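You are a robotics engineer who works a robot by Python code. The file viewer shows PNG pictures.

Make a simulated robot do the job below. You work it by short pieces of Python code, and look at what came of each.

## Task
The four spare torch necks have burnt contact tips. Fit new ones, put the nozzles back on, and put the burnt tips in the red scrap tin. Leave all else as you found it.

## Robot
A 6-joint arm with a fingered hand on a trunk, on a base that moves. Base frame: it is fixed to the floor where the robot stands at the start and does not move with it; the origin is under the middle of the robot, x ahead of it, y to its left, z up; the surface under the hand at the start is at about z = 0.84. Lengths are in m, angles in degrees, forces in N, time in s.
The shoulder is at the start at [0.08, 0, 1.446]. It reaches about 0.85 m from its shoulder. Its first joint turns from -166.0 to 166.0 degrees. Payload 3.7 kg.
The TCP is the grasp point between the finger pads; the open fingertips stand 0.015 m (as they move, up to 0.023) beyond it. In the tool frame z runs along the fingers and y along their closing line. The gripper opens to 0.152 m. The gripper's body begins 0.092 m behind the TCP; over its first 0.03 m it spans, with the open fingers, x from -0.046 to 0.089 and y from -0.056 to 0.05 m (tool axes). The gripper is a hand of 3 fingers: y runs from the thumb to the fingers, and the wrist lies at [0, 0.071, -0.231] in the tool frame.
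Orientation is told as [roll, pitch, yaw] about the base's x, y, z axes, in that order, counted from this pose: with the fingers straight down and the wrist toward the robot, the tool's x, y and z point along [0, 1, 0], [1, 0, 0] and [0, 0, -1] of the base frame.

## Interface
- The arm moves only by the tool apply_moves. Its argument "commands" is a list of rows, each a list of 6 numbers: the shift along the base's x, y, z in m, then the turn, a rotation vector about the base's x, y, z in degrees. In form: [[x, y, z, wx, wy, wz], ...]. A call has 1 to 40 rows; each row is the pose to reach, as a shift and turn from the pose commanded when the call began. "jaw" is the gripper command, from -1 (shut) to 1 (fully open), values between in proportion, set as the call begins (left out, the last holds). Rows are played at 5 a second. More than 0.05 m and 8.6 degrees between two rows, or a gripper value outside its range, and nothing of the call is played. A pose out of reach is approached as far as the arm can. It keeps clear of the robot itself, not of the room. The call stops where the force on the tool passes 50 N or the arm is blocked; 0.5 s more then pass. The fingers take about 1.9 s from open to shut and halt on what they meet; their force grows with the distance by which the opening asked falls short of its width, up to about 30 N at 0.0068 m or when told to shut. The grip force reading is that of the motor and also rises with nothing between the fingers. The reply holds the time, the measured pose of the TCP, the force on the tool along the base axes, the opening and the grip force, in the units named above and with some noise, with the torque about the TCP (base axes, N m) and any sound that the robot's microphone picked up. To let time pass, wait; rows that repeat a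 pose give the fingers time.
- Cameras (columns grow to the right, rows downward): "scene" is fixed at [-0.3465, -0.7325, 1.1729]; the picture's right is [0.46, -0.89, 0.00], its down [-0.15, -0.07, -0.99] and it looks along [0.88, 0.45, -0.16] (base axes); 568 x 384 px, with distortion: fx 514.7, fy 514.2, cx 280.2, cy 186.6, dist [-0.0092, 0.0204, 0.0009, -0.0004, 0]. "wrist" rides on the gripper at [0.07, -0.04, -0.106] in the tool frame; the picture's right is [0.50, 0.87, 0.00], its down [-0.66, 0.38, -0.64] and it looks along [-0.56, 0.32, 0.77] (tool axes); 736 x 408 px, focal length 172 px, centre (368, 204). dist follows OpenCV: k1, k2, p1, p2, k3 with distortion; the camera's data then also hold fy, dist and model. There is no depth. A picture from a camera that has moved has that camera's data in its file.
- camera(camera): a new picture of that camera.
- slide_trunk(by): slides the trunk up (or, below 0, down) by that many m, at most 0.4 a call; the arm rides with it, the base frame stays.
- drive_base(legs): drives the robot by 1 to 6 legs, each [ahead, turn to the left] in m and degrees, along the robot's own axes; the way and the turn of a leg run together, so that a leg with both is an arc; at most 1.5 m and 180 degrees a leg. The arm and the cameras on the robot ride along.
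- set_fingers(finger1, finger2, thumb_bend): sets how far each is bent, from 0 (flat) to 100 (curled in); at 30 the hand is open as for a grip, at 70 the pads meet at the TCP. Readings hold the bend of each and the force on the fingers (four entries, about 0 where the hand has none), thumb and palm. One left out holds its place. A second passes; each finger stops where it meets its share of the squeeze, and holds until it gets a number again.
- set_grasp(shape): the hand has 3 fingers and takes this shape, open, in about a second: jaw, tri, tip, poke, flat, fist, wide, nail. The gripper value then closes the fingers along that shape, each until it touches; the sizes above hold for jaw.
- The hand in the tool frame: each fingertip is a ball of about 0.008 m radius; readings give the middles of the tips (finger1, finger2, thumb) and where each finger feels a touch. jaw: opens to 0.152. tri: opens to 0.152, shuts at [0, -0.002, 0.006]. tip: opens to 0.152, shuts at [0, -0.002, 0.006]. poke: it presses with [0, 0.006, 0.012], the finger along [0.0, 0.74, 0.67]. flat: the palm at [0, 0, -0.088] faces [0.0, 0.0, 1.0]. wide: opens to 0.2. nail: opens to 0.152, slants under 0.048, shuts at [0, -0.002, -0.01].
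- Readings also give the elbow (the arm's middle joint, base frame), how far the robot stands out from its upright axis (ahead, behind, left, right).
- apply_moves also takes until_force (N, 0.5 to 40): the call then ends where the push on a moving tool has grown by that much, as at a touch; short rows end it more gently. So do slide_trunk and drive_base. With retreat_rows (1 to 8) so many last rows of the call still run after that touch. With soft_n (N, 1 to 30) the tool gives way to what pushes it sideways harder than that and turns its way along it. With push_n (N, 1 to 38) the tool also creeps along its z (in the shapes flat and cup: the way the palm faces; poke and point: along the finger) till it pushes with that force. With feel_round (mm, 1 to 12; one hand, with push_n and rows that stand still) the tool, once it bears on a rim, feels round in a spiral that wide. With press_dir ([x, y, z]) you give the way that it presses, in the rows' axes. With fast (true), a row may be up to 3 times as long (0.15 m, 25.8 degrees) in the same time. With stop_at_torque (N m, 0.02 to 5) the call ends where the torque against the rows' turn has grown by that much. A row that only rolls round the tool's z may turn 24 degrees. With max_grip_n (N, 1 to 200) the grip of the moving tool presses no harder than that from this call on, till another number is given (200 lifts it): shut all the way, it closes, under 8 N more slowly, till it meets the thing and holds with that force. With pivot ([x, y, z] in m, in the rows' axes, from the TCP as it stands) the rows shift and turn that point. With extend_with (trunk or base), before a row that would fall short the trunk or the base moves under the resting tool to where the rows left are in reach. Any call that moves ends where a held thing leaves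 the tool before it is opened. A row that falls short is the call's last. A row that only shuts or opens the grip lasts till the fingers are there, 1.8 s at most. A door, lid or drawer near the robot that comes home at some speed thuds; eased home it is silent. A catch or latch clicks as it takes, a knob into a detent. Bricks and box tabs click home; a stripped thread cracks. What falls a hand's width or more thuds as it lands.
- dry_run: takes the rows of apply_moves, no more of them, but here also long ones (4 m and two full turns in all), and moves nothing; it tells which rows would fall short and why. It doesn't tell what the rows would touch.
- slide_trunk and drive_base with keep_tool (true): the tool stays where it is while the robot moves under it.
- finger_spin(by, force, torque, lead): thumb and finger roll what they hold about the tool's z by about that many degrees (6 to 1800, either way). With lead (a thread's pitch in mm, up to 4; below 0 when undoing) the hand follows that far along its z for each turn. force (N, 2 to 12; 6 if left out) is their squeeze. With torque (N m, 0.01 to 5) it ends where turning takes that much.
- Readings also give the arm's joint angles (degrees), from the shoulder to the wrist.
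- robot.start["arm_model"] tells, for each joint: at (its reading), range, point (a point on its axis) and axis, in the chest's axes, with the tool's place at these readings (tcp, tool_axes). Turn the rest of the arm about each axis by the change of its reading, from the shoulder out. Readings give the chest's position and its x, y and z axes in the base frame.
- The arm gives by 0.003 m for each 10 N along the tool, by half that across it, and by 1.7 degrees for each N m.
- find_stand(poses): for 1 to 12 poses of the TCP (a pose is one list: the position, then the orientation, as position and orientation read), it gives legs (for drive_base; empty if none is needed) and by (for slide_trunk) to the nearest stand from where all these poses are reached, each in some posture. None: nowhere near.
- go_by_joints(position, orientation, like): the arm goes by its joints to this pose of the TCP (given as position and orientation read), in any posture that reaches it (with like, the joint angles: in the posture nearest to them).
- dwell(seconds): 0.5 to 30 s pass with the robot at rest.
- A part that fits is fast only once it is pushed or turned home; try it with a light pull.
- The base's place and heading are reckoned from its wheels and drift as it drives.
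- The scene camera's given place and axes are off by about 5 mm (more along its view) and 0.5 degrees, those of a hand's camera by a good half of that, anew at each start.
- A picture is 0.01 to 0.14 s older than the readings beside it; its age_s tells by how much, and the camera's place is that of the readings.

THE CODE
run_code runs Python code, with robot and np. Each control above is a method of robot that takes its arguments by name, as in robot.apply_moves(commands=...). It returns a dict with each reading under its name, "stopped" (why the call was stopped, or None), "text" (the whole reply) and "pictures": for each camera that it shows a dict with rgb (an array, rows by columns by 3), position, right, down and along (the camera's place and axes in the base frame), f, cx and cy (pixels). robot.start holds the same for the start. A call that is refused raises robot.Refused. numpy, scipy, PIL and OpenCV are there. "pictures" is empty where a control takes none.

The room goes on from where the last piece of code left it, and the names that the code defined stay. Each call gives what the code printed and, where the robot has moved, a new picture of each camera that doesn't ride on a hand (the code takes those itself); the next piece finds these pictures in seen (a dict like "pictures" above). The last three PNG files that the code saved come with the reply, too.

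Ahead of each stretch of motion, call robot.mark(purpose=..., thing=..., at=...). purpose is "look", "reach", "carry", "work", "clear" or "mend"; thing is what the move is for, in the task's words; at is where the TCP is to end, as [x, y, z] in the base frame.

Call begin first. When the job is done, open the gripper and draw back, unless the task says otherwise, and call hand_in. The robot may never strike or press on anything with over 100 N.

Request:
begin()

```text
The code runs in /workdir/runs/start0.
time: 0.0
position: [0.5379, 0.0061, 0.923]
orientation: [0.0, 0.0, 0.0]
contact_force: [0.4, 0.0, 0.3]
ft_torque: [-0.01, 0.0, 0.0]
finger_gap: 0.1519
finger_force: 0.1
shape: jaw
bend: [30.0, 30.0, 30.0]
finger forces: [0.0, 0.0, 0.0, 0.0, 0.0, 0.0]
fingertips: [[0.073, 0.0423, 0.0056], [-0.073, 0.0418, 0.0065], [-0.0002, -0.0833, 0.0058]]
joint angles: [-0.5, 50.3, 0.0, 24.9, 0.3, -115.2, 0.5]
elbow: [0.3674, 0.0029, 1.2544]
trunk travel left (down, up): [-0.806, 0.034]
robot x, y, heading: [-0.0016, -0.0024, -0.1]
stands out: [0.66, 0.268, 0.304, 0.304]
chest position: [0.0005, 0.0002, 1.4462]
chest axes: [[1.0, 0.0, 0.0], [0.0, 1.0, 0.0], [0.0, 0.0, 1.0]]
at 0 s; pictures: scene
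```

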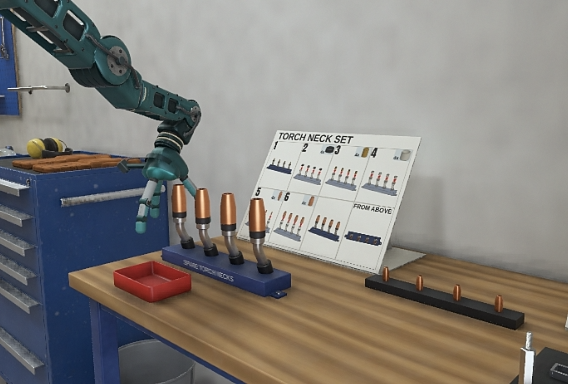

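```python
from PIL import Image
import cv2
print({k:v for k,v in robot.start.items() if k not in('pictures','text')})
s=robot.camera(camera='scene'); w=robot.camera(camera='wrist')
def P(r,c): return r['pictures'][c]
for n,r in(('scene',s),('wrist',w)):
    p=P(r,n); print({k:v for k,v in p.items() if k!='rgb'})
Image.fromarray(P(s,'scene')['rgb']).resize((1704,1152),Image.LANCZOS).save('s.png')
Image.fromarray(P(w,'wrist')['rgb']).resize((1472,816),Image.LANCZOS).save('w.png')
Image.fromarray(P(s,'scene')['rgb'][120:290,230:430]).resize((1400,1190),Image.LANCZOS).save('card.png')
```

```text
{'stopped': None, 'time': 0.0, 'position': [0.5379, 0.0061, 0.923], 'orientation': [0.0, 0.0, 0.0], 'contact_force': [0.4, 0.0, 0.3], 'ft_torque': [-0.01, 0.0, 0.0], 'finger_gap': 0.1519, 'finger_force': 0.1, 'shape': 'jaw', 'bend': [30.0, 30.0, 30.0], 'finger forces': [0.0, 0.0, 0.0, 0.0, 0.0, 0.0], 'fingertips': [[0.073, 0.0423, 0.0056], [-0.073, 0.0418, 0.0065], [-0.0002, -0.0833, 0.0058]], 'joint angles': [-0.5, 50.3, 0.0, 24.9, 0.3, -115.2, 0.5], 'elbow': [0.3674, 0.0029, 1.2544], 'trunk travel left (down, up)': [-0.806, 0.034], 'robot x, y, heading': [-0.0016, -0.0024, -0.1], 'stands out': [0.66, 0.268, 0.304, 0.304], 'chest position': [0.0005, 0.0002, 1.4462], 'chest axes': [[1.0, 0.0, 0.0], [0.0, 1.0, 0.0], [0.0, 0.0, 1.0]], 'arm_model': {'at': [-0.49, 50.25, 0.0, 24.92, 0.34, -115.17, 0.52], 'range': [[-164.0, 164.0], [-66.0, 124.0], [0.0, 0.0], [2.0, 147.0], [-164.0, 164.0], [-115.0, 55.0], [-172.0, 172.0]], 'point': [[0.0799, 0.0, 0.0983], [0.0799, 0.0, 0.0001], [0.1587, 0.0007, -0.0654], [0.3648, 0.0024, -0.1912], [0.4367, 0.0031, -0.2465], [0.6088, 0.0045, -0.2921], [0.5638, 0.0045, -0.3457]], 'axis': [[0.0, 0.0, -1.0], [0.0086, -1.0, 0.0], [0.0, 0.0, 0.0], [0.0086, -1.0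, 0.0], [0.9667, 0.0083, -0.2559], [0.007, -1.0, -0.0058], [-0.6427, -0.0001, -0.7661]], 'slides': [False, False, False, False, False, False, False], 'tcp': [0.5381, 0.0045, -0.5226], 'tool_axes': [[0.0, 1.0, -0.0001], [1.0, 0.0, 0.0001], [0.0001, -0.0001, -1.0]]}}
{'position': array([-0.3465, -0.7325,  1.1729]), 'right': array([ 0.4565, -0.8897,  0.    ]), 'down': array([-0.1461, -0.075 , -0.9864]), 'along': array([ 0.8776,  0.4503, -0.1642]), 'f': 514.7, 'cx': 280.2, 'cy': 186.6, 'fy': 514.2, 'dist': array([-0.0092,  0.0204,  0.0009, -0.0004,  0.    ]), 'model': 'radial', 'age_s': 0.043}
{'position': array([0.4994, 0.0734, 1.0295]), 'right': array([8.666e-01, 4.990e-01, 1.000e-04]), 'down': array([ 0.3823, -0.6639,  0.6427]), 'along': array([ 0.3207, -0.5569, -0.7662]), 'f': 172.0, 'cx': 368.0, 'cy': 204.0, 'age_s': 0.044}
at 0 s; pictures: s.png, w.png, card.png
```

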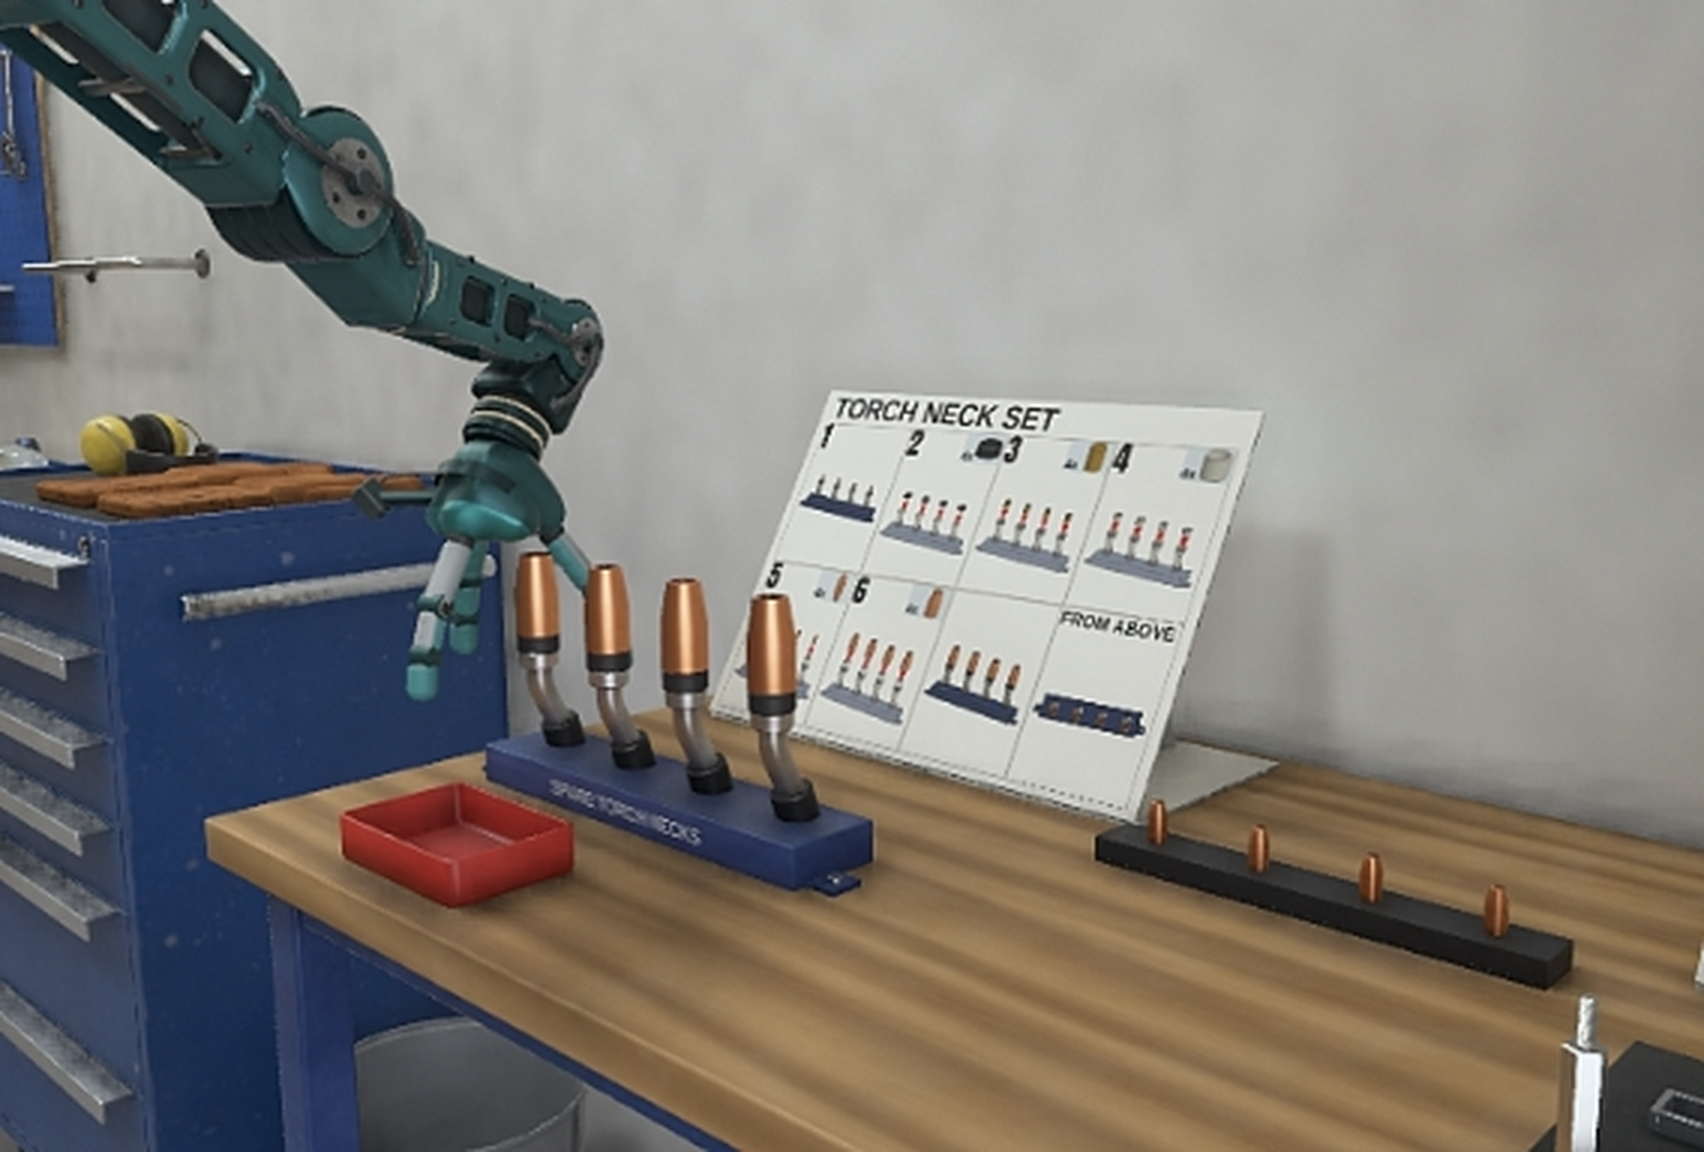

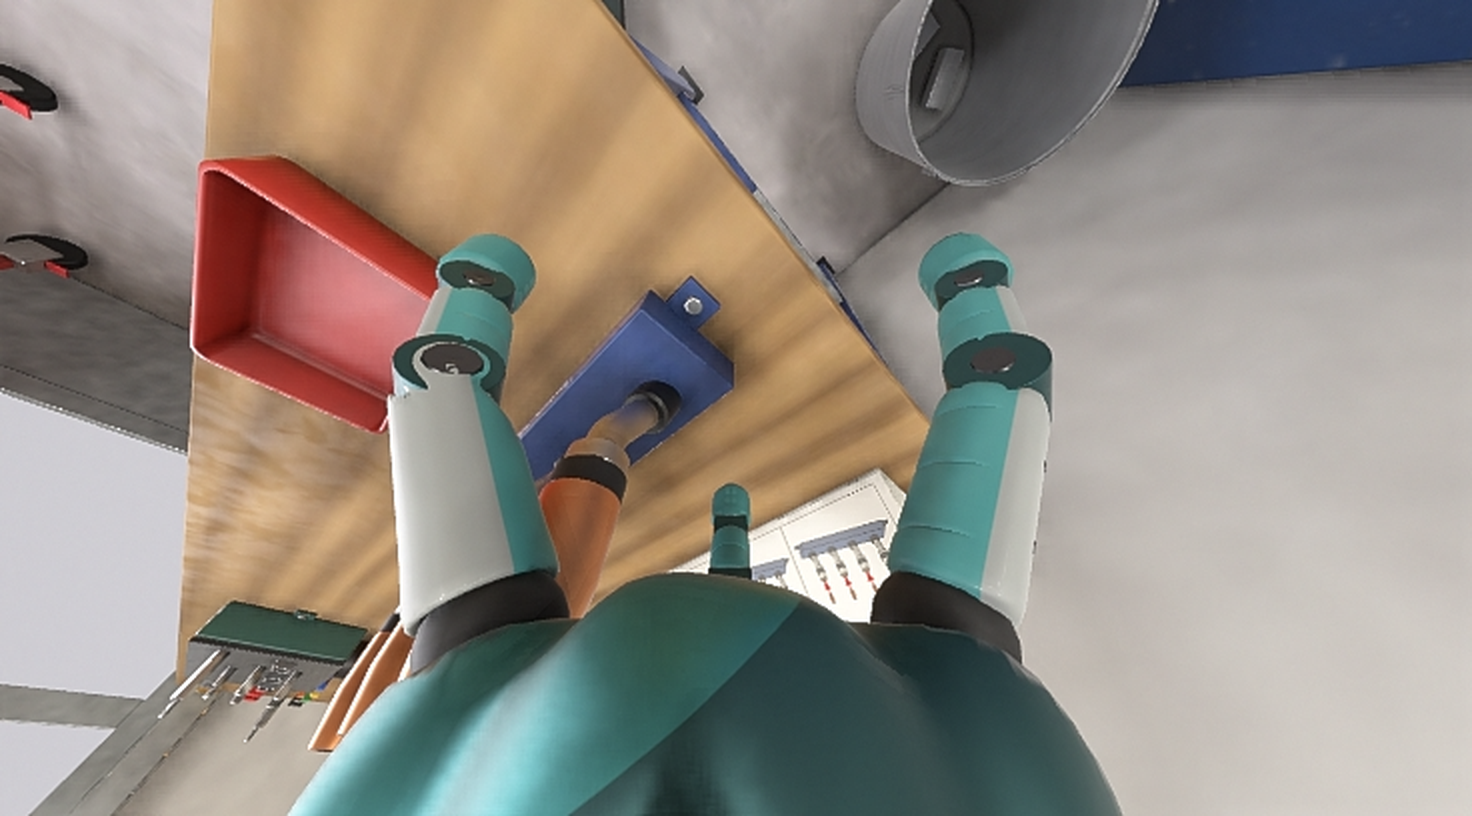

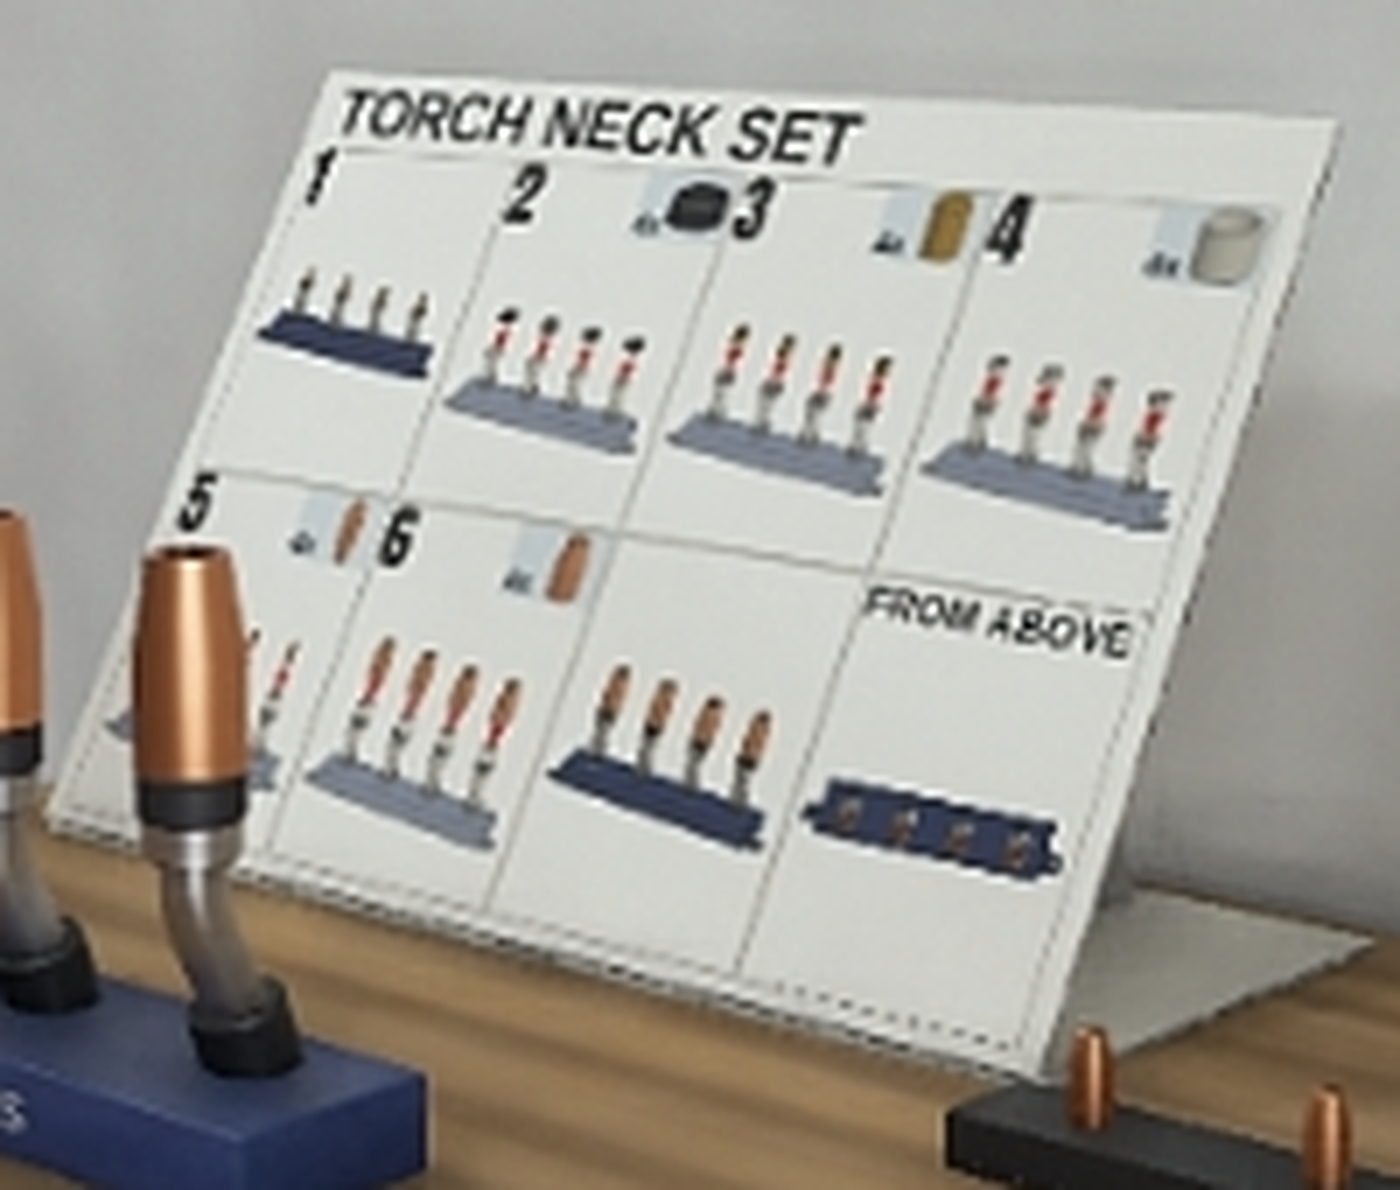

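```python
from scipy.spatial.transform import Rotation as Rot
def grab(cam,n=6):
    ps=[robot.camera(camera=cam)['pictures'][cam] for _ in range(n)]
    p=dict(ps[-1]); p['rgb']=np.mean([q['rgb'].astype(float) for q in ps],0)
    for k in('position','right','down','along'): p[k]=np.mean([q[k] for q in ps],0)
    return p
def Kd(p):
    return np.array([[p['f'],0,p['cx']],[0,p.get('fy',p['f']),p['cy']],[0,0,1.]]),np.array(p.get('dist',np.zeros(5)),float)
def ray(p,u,v):
    K,d=Kd(p); x,y=cv2.undistortPoints(np.array([[[u,v]]],float),K,d)[0,0]
    r=x*p['right']+y*p['down']+p['along']; return r/np.linalg.norm(r)
def onz(p,u,v,z):
    r=ray(p,u,v); return p['position']+r*(z-p['position'][2])/r[2]
def proj(p,X):
    X=np.atleast_2d(X)-p['position']; C=np.stack([X@p['right'],X@p['down'],X@p['along']],1)
    K,d=Kd(p); return cv2.projectPoints(C,np.zeros(3),np.zeros(3),K,d)[0][:,0].squeeze()
def tri(obs):
    A=np.zeros((3,3));b=np.zeros(3)
    for p,u,v in obs:
        r=ray(p,u,v);M=np.eye(3)-np.outer(r,r);A+=M;b+=M@p['position']
    X=np.linalg.solve(A,b); return X,[np.round(proj(p,X)-[u,v],1) for p,u,v in obs]
from PIL import ImageDraw
def crop(p,box,k,name,pts=None,grid=10,gam=1.0):
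    x0,y0,x1,y1=box
    a=np.clip(p['rgb'][y0:y1,x0:x1],0,255)
    a=255*(a/255.)**gam
    im=Image.fromarray(a.astype(np.uint8)).resize(((x1-x0)*k,(y1-y0)*k),Image.BICUBIC)
    d=ImageDraw.Draw(im)
    if grid:
        for x in range((x0//grid+1)*grid,x1,grid):
            X=(x-x0+.5)*k; d.line([X,0,X,8],fill=(255,255,0)); d.text((X+2,8),str(x),fill=(255,255,0))
        for y in range((y0//grid+1)*grid,y1,grid):
            Y=(y-y0+.5)*k; d.line([0,Y,8,Y],fill=(255,255,0)); d.text((10,Y-5),str(y),fill=(255,255,0))
    if pts is not None:
        for u,v in np.atleast_2d(pts):
            X=(u-x0+.5)*k;Y=(v-y0+.5)*k; d.ellipse([X-2,Y-2,X+2,Y+2],fill=(0,255,0))
    if name: im.save(name)
    return im
S0=grab('scene',12); W0=grab('wrist',12)
crop(S0,(150,170,310,310),9,'a.png')
crop(S0,(355,250,568,384),7,'b.png')
crop(W0,(230,120,400,330),6,'c.png')
```

```text
at 0 s; pictures: a.png, b.png, c.png
```

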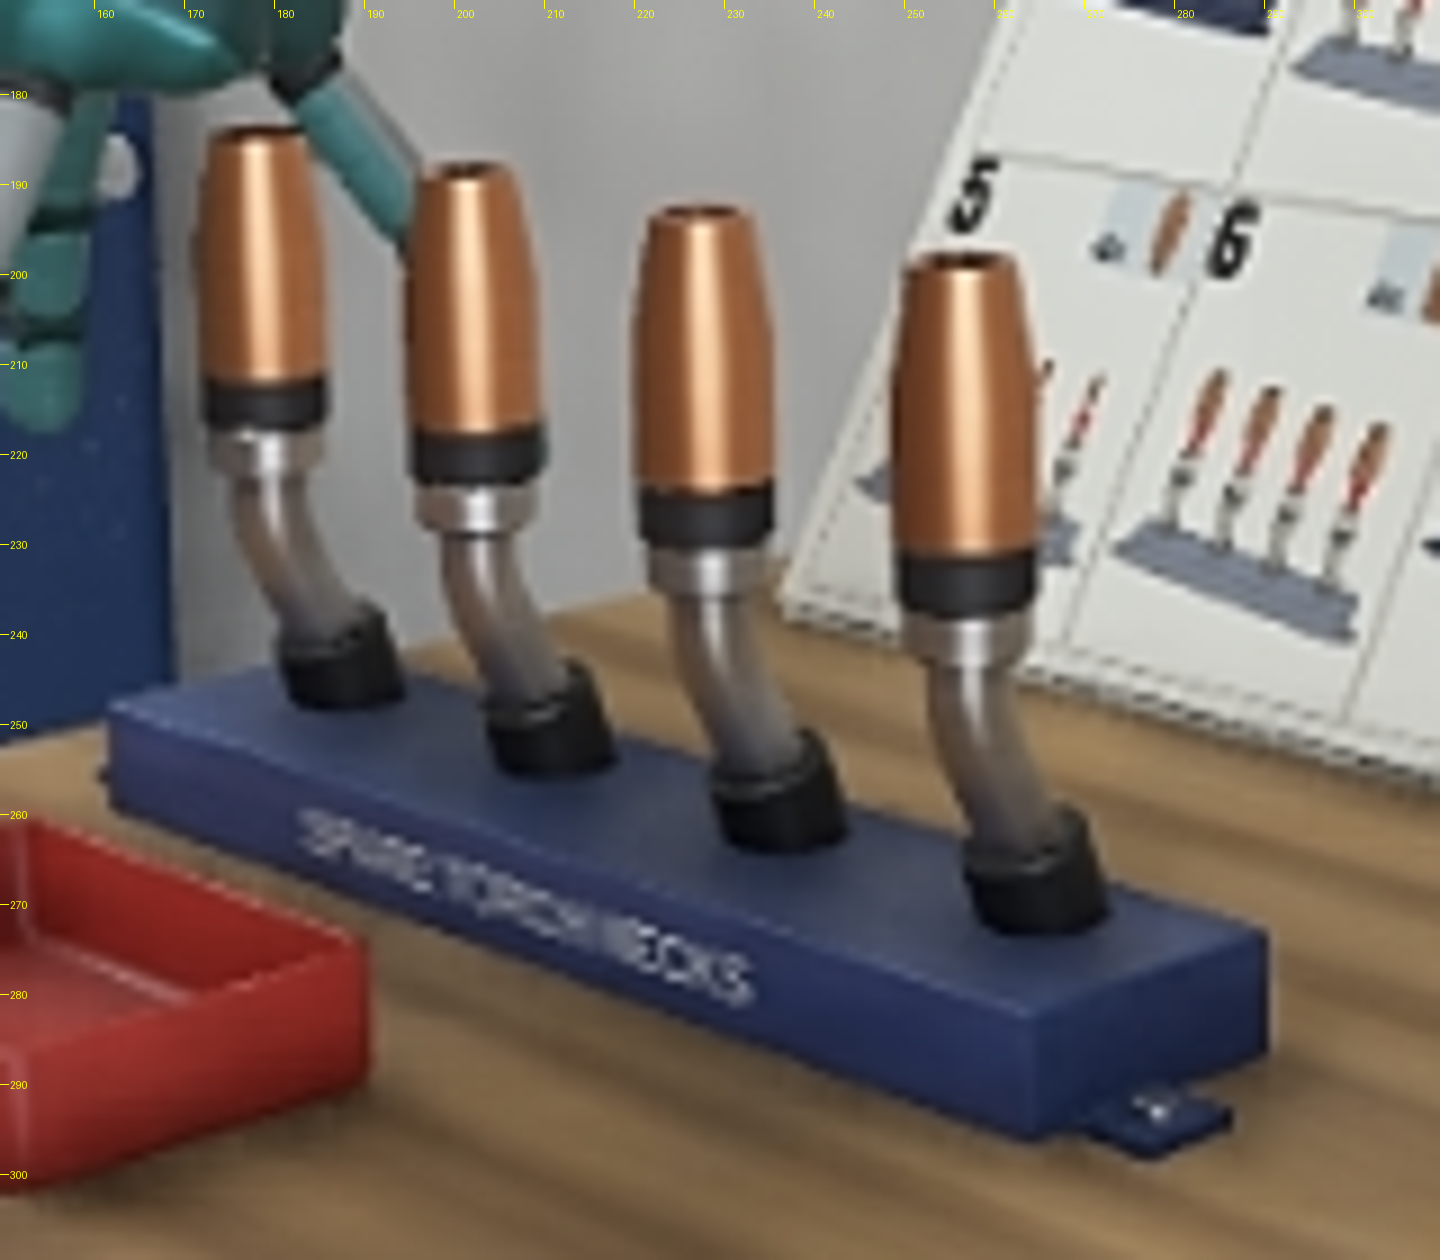

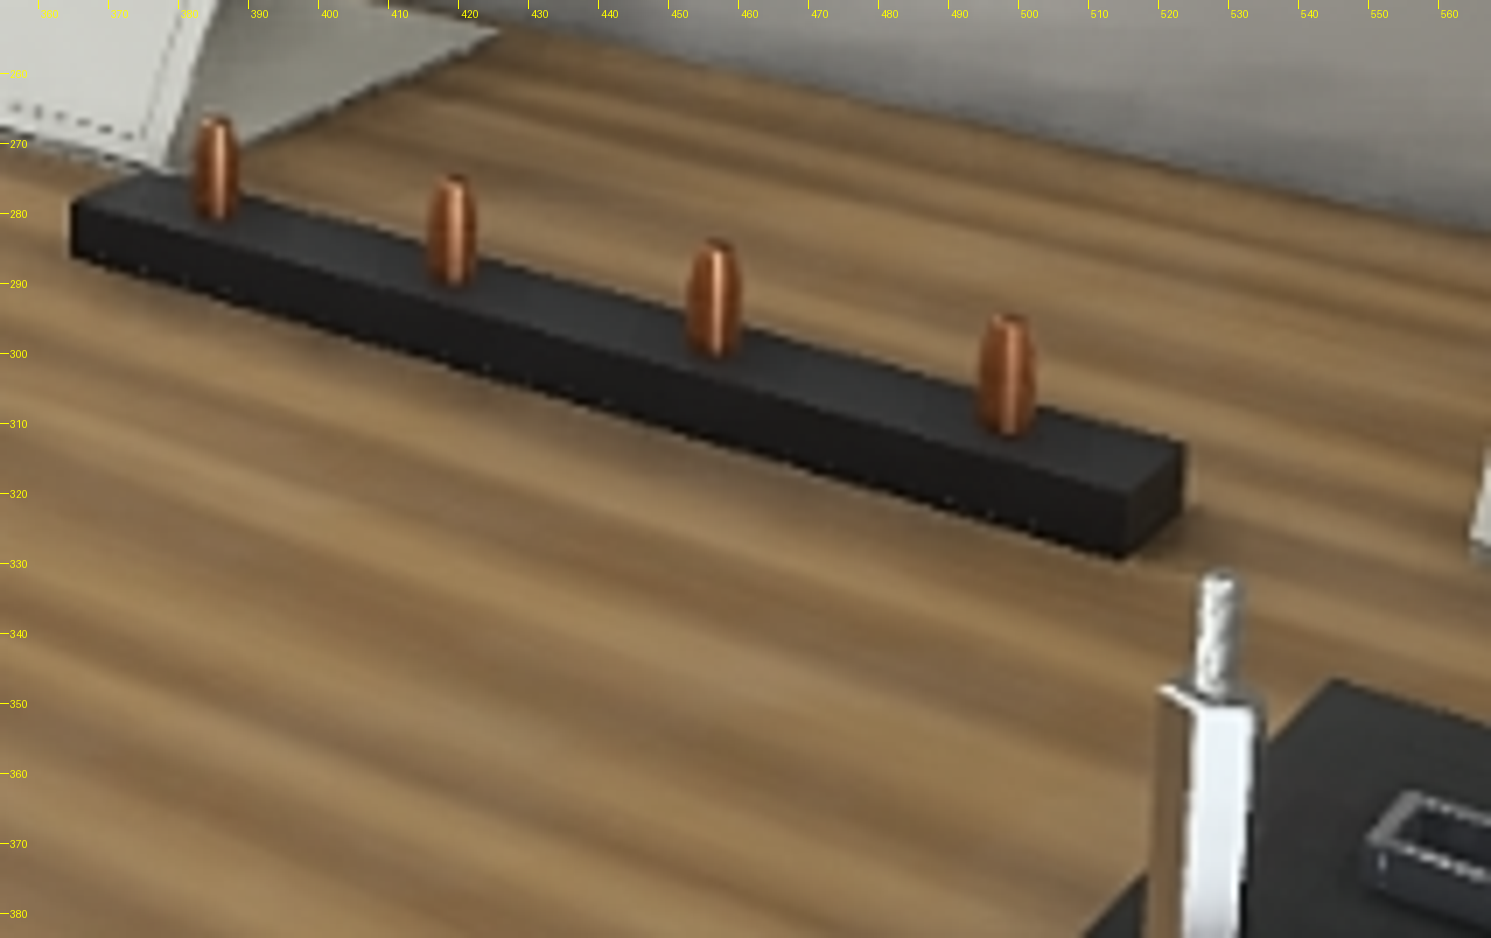

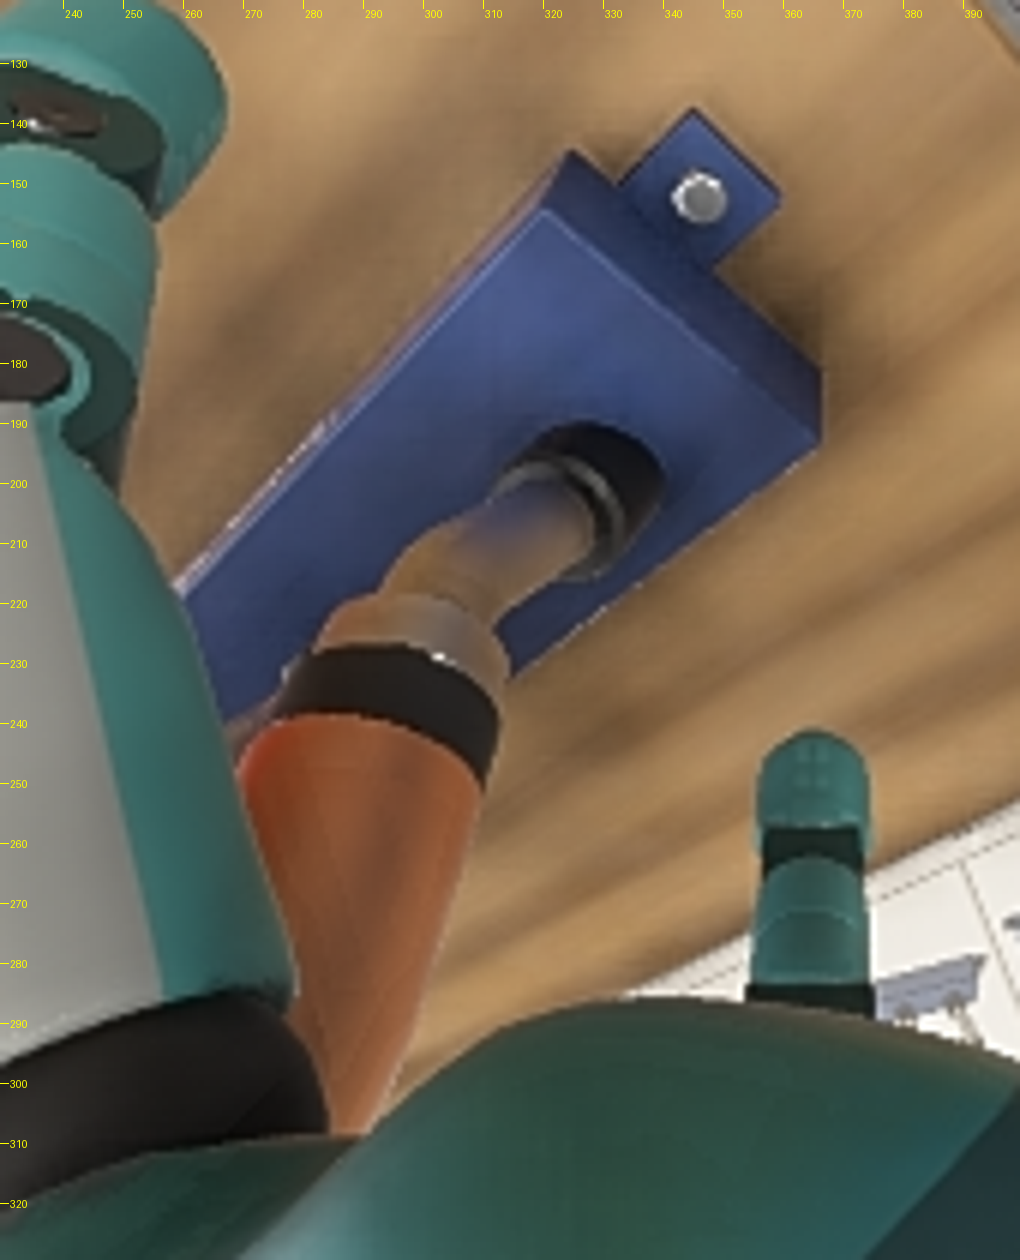

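```python
np.set_printoptions(precision=4,suppress=True,linewidth=160)
print(tri([(S0,161.7,248),(W0,320.3,154.5)]))
print(tri([(S0,162,259),(W0,324.8,144.5)]))
for z in (0.835,0.84,0.845):
  print('z',z)
  for n,(u,v) in dict(bl=(162,259),br=(264,296.5),brb=(290.5,286.5),rack1=(364.7,286),rack2=(514.7,329.7),rack3=(523.7,322.5),tinF=(151,301.7),tinR=(190.7,289),tinL=(114.5,284.5)).items():
    print(n,onz(S0,u,v,z))
  print('w',onz(W0,324.8,144.5,z),onz(W0,366.3,181.5,z))
```

```text
(array([ 0.4933, -0.0154,  0.8601]), [array([ 0.5, -0.2]), array([-0.4, -1.2])])
(array([ 0.493 , -0.0148,  0.8352]), [array([ 0.4, -0.2]), array([-0.3, -0.8])])
z 0.835
bl [ 0.4922 -0.0143  0.835 ]
br [ 0.4033 -0.3159  0.835 ]
brb [ 0.4687 -0.3356  0.835 ]
rack1 [ 0.5336 -0.4567  0.835 ]
rack2 [ 0.4585 -0.7143  0.835 ]
rack3 [ 0.4927 -0.7253  0.835 ]
tinF [ 0.2946 -0.1559  0.835 ]
tinR [ 0.3743 -0.1796  0.835 ]
tinL [ 0.3283 -0.0388  0.835 ]
w [ 0.4937 -0.0156  0.835 ] [ 0.5594 -0.0353  0.835 ]
z 0.84
bl [ 0.4798 -0.025   0.84  ]
br [ 0.3922 -0.3221  0.84  ]
brb [ 0.4566 -0.3415  0.84  ]
rack1 [ 0.5206 -0.4608  0.84  ]
rack2 [ 0.4466 -0.7146  0.84  ]
rack3 [ 0.4803 -0.7254  0.84  ]
tinF [ 0.2851 -0.1644  0.84  ]
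tinR [ 0.3636 -0.1877  0.84  ]
tinL [ 0.3183 -0.0491  0.84  ]
w [ 0.4938 -0.0134  0.84  ] [ 0.5578 -0.0325  0.84  ]
z 0.845
bl [ 0.4674 -0.0356  0.845 ]
br [ 0.3811 -0.3283  0.845 ]
brb [ 0.4445 -0.3474  0.845 ]
rack1 [ 0.5076 -0.4649  0.845 ]
rack2 [ 0.4347 -0.7148  0.845 ]
rack3 [ 0.4679 -0.7255  0.845 ]
tinF [ 0.2756 -0.173   0.845 ]
tinR [ 0.3529 -0.1959  0.845 ]
tinL [ 0.3083 -0.0594  0.845 ]
w [ 0.4939 -0.0111  0.845 ] [ 0.5563 -0.0297  0.845 ]
at 0 s; pictures: none, as the robot has not moved
```

```python
print(tri([(S0,178.9,211),(W0,290,252)]))
print(tri([(S0,179,216.5),(W0,294,241)]))
d=np.array([0.4033-0.4922,-0.3159+0.0143,0]);d/=np.linalg.norm(d); nrm=np.array([-d[1],d[0],0]);print(d,nrm)
X1=tri([(S0,178.9,211),(W0,290,252)])[0]
def onplane(p,u,v,X,n):
    r=ray(p,u,v); return p['position']+r*((X-p['position'])@n)/(r@n)
for t,b,wd in [((178,184.2),(178.9,211),14.3),((201.3,188.3),(202.2,216.6),15),((227.2,193),(227.8,223),15.8),((256.3,198.4),(256.8,230),16.6)]:
    T=onplane(S0,*t,X1,nrm);B=onplane(S0,*b,X1,nrm)
    print(T,B,wd*((B-S0['position'])@S0['along'])/S0['f'])
# tips
R1=onz(S0,364.7,286,.835);R2=onz(S0,514.7,329.7,.835);R3=onz(S0,523.7,322.5,.835)
dr=(R2-R1)/np.linalg.norm(R2-R1);nr=np.array([-dr[1],dr[0],0]);print(dr,np.linalg.norm(R2-R1),(R3-R2)@nr)
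print('racktop',onplane(S0,515.5,320,R1,nr),onplane(S0,364.7,278.5,R1,nr))
for t,b,wd in [((385.3,266.5),(385.5,280.5),7),((419.3,275),(419,289.5),7.4),((457,284.3),(456.5,299.8),8),((499,294.8),(498.3,310.8),8.4)]:
    X=R1+nr*0.018
    T=onplane(S0,*t,X,nr);B=onplane(S0,*b,X,nr)
    print(T,B,wd*((B-S0['position'])@S0['along'])/S0['f'])
```

```text
(array([ 0.5025, -0.059 ,  0.9462]), [array([ 0.9, -1.2]), array([-0.7, -3.9])])
(array([ 0.5019, -0.0597,  0.9347]), [array([ 1.1, -1.2]), array([-0.9, -3.9])])
[-0.2827 -0.9592  0.    ] [ 0.9592 -0.2827  0.    ]
[ 0.5035 -0.0555  1.0007] [ 0.5035 -0.0556  0.9432] 0.030242151993311994
[ 0.4812 -0.1311  1.0012] [ 0.4811 -0.1317  0.9435] 0.030148538946121333
[ 0.4589 -0.2068  1.0014] [ 0.4589 -0.207   0.9433] 0.030117795882667178
[ 0.4365 -0.2828  1.0014] [ 0.4363 -0.2835  0.9435] 0.02989292263624499
[-0.2798 -0.9601  0.    ] 0.2683200800548873 0.035887891531166956
racktop [ 0.4585 -0.7143  0.8504] [ 0.5337 -0.4562  0.8494]
[ 0.5421 -0.4917  0.8754] [ 0.5417 -0.4931  0.849 ] 0.012790641125443172
[ 0.5231 -0.5572  0.8755] [ 0.5229 -0.5579  0.8493] 0.012863917445527737
[ 0.504  -0.6226  0.8758] [ 0.5038 -0.6233  0.8492] 0.013189390091141687
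[ 0.485  -0.6879  0.876 ] [ 0.4848 -0.6886  0.85  ] 0.013094297104131245
at 0 s; pictures: none, as the robot has not moved
```

```python
crop(W0,(330,225,460,320),10,'a.png')
crop(S0,(240,130,425,280),8,'b.png')
crop(W0,(70,270,230,400),8,'c.png')
AM=robot.start['arm_model']
def fk(q):
    R=np.eye(3);t=np.zeros(3);pts=[]
    for i in range(7):
        ax=np.array(AM['axis'][i],float);pt=np.array(AM['point'][i])
        pts.append(R@pt+t)
        if np.linalg.norm(ax)<.5: continue
        Ri=Rot.from_rotvec(ax/np.linalg.norm(ax)*np.radians(q[i]-AM['at'][i])).as_matrix()
        t=t+R@(pt-Ri@pt);R=R@Ri
    return R@np.array(AM['tcp'])+t,R@np.array(AM['tool_axes']).T,pts
R0=np.array([[0,1,0],[1,0,0],[0,0,-1.]]).T
def Rori(o): return Rot.from_euler('xyz',o,degrees=True).as_matrix()@R0
from scipy.optimize import least_squares
rng=np.array(AM['range']);idx=[0,1,3,4,5,6]
def ik(pos,ori,q0,chest=(0,0,1.446),head=0):
    Rh=Rot.from_euler('z',head,degrees=True).as_matrix()
    pt=Rh.T@(np.array(pos)-chest);Rt=Rh.T@Rori(ori)
    def f(x):
        q=np.zeros(7);q[idx]=x;p,R,_=fk(q)
        return np.r_[(p-pt)*100,Rot.from_matrix(R@Rt.T).as_rotvec()*30]
    x0=np.clip(np.array(q0,float)[idx],rng[idx,0]+.01,rng[idx,1]-.01)
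    r=least_squares(f,x0,bounds=(rng[idx,0],rng[idx,1]),max_nfev=60)
    q=np.zeros(7);q[idx]=r.x
    return q,np.linalg.norm(r.fun)
for pos in ([0.5035,-0.056,0.98],[0.5035,-0.056,1.07],[0.436,-0.283,1.07],[0.542,-0.492,0.865],[0.485,-0.688,0.865]):
    print(pos)
    for sg in(1,-1):
        q=AM['at']
        for yaw in range(0,181,30):
            q,e=ik(pos,[0,0,sg*yaw],q); print('  ',sg*yaw,np.round(q),round(e,2))
```

```text
[0.5035, -0.056, 0.98]
   0 [   6.   64.    0.    2.   -4. -111.   -6.] 4.2
   30 [   2.   64.    0.    2.  -21. -106.  -31.] 5.07
   60 [ -1.  63.   0.   2. -34. -96. -54.] 6.95
   90 [ -3.  62.   0.   2. -42. -82. -75.] 9.53
   120 [ -2.  61.   0.   2. -42. -65. -99.] 12.3
   150 [   2.   61.    0.    2.  -28.  -47. -136.] 14.47
   180 [   3.   61.    0.    2.  -10.  -39. -172.] 15.72
   0 [   6.   64.    0.    2.   -4. -111.   -6.] 4.2
   -30 [  11.   64.    0.    2.   13. -109.   19.] 4.49
   -60 [  14.   63.    0.    2.   28. -102.   42.] 5.9
   -90 [ 17.  62.   0.   2.  38. -90.  64.] 8.18
   -120 [ 18.  61.   0.   2.  43. -74.  86.] 10.93
   -150 [ 16.  61.   0.   2.  38. -55. 115.] 13.52
   -180 [  9.  61.   0.   2.  11. -41. 164.] 14.99
[0.5035, -0.056, 1.07]
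   0 [   7.   70.    0.    2.   -5. -115.   -8.] 7.89
   30 [   3.   72.    0.    2.  -22. -115.  -36.] 7.71
   60 [  -1.   72.    0.    2.  -35. -107.  -60.] 9.57
   90 [ -2.  71.   0.   2. -41. -92. -83.] 12.24
   120 [  -2.   71.    0.    2.  -38.  -76. -109.] 15.07
   150 [   2.   72.    0.    2.  -23.  -60. -144.] 17.23
   180 [   2.   72.    0.    2.   -9.  -54. -172.] 18.6
   0 [   7.   70.    0.    2.   -5. -115.   -8.] 7.89
   -30 [  10.   71.    0.    2.   14. -115.   22.] 7.68
   -60 [  14.   72.    0.    2.   29. -112.   48.] 8.47
   -90 [  17.   72.    0.    2.   38. -100.   71.] 10.84
   -120 [ 17.  71.   0.   2.  41. -84.  95.] 13.67
   -150 [ 15.  72.   0.   2.  33. -67. 124.] 16.29
   -180 [  9.  72.   0.   2.   8. -56. 167.] 17.74
[0.436, -0.283, 1.07]
   0 [  34.   73.    0.    2.  -23. -115.  -36.] 5.6
   30 [  31.   73.    0.    2.  -35. -104.  -61.] 7.61
   60 [ 29.  72.   0.   2. -41. -90. -84.] 10.31
   90 [  30.   72.    0.    2.  -38.  -73. -110.] 13.11
   120 [  34.   73.    0.    2.  -22.  -58. -146.] 15.21
   150 [  33.   72.    0.    2.   -9.  -52. -172.] 16.75
   180 [  23.   68.    0.    2.  -20.  -46. -172.] 23.84
   0 [  34.   73.    0.    2.  -23. -115.  -36.] 5.6
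   -30 [  38.   72.    0.    2.   -5. -115.   -8.] 5.66
   -60 [  41.   72.    0.    2.   13. -115.   21.] 5.45
   -90 [  45.   73.    0.    2.   29. -111.   47.] 6.36
   -120 [ 47.  72.   0.   2.  38. -98.  71.] 8.73
   -150 [ 48.  72.   0.   2.  41. -83.  94.] 11.56
   -180 [ 46.  72.   0.   2.  33. -66. 124.] 14.17
[0.542, -0.492, 0.865]
   0 [ 43.  56.   0.  14. -26. -84. -37.] 15.95
   30 [ 42.  55.   0.  13. -38. -71. -58.] 13.98
   60 [ 42.  54.   0.  13. -46. -55. -78.] 11.65
   90 [  43.   53.    0.   13.  -46.  -37. -103.] 9.55
   120 [  45.   52.    0.   14.  -24.  -22. -147.] 8.31
   150 [  43.   56.    0.    2.  -17.  -10. -172.] 10.66
   180 [  51.   53.    0.   13. -134.   40.  -81.] 9.76
   0 [ 43.  56.   0.  14. -26. -84. -37.] 15.95
   -30 [ 45.  57.   0.  14. -10. -91. -13.] 17.1
   -60 [ 48.  57.   0.  14.   8. -91.  11.] 17.17
   -90 [ 50.  56.   0.  14.  24. -85.  34.] 16.14
   -120 [ 52.  55.   0.  14.  37. -73.  55.] 14.24
   -150 [ 52.  54.   0.  14.  45. -57.  76.] 11.92
   -180 [ 51.  53.   0.  14.  46. -40.  99.] 9.76
[0.485, -0.688, 0.865]
   0 [ 56.  58.   0.  13. -32. -73. -45.] 24.44
   30 [ 56.  57.   0.  13. -43. -59. -65.] 22.35
   60 [ 56.  56.   0.  13. -49. -43. -86.] 20.2
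   90 [  57.   56.    0.   13.  -43.  -26. -115.] 18.57
   120 [  59.   55.    0.   13.   -7.  -15. -172.] 17.96
   150 [  54.   57.    0.    2.  -26.   -3. -172.] 21.15
   180 [  63.   56.    0.   13. -131.   42.  -93.] 20.13
   0 [ 56.  58.   0.  13. -32. -73. -45.] 24.44
   -30 [ 58.  59.   0.  14. -17. -82. -23.] 25.94
   -60 [ 60.  60.   0.  14.   0. -85.   0.] 26.48
   -90 [ 61.  59.   0.  14.  18. -82.  24.] 25.9
   -120 [ 63.  58.   0.  14.  33. -72.  46.] 24.37
   -150 [ 63.  57.   0.  14.  44. -58.  66.] 22.27
   -180 [ 63.  56.   0.  14.  49. -42.  87.] 20.13
at 0 s; pictures: a.png, b.png, c.png
```

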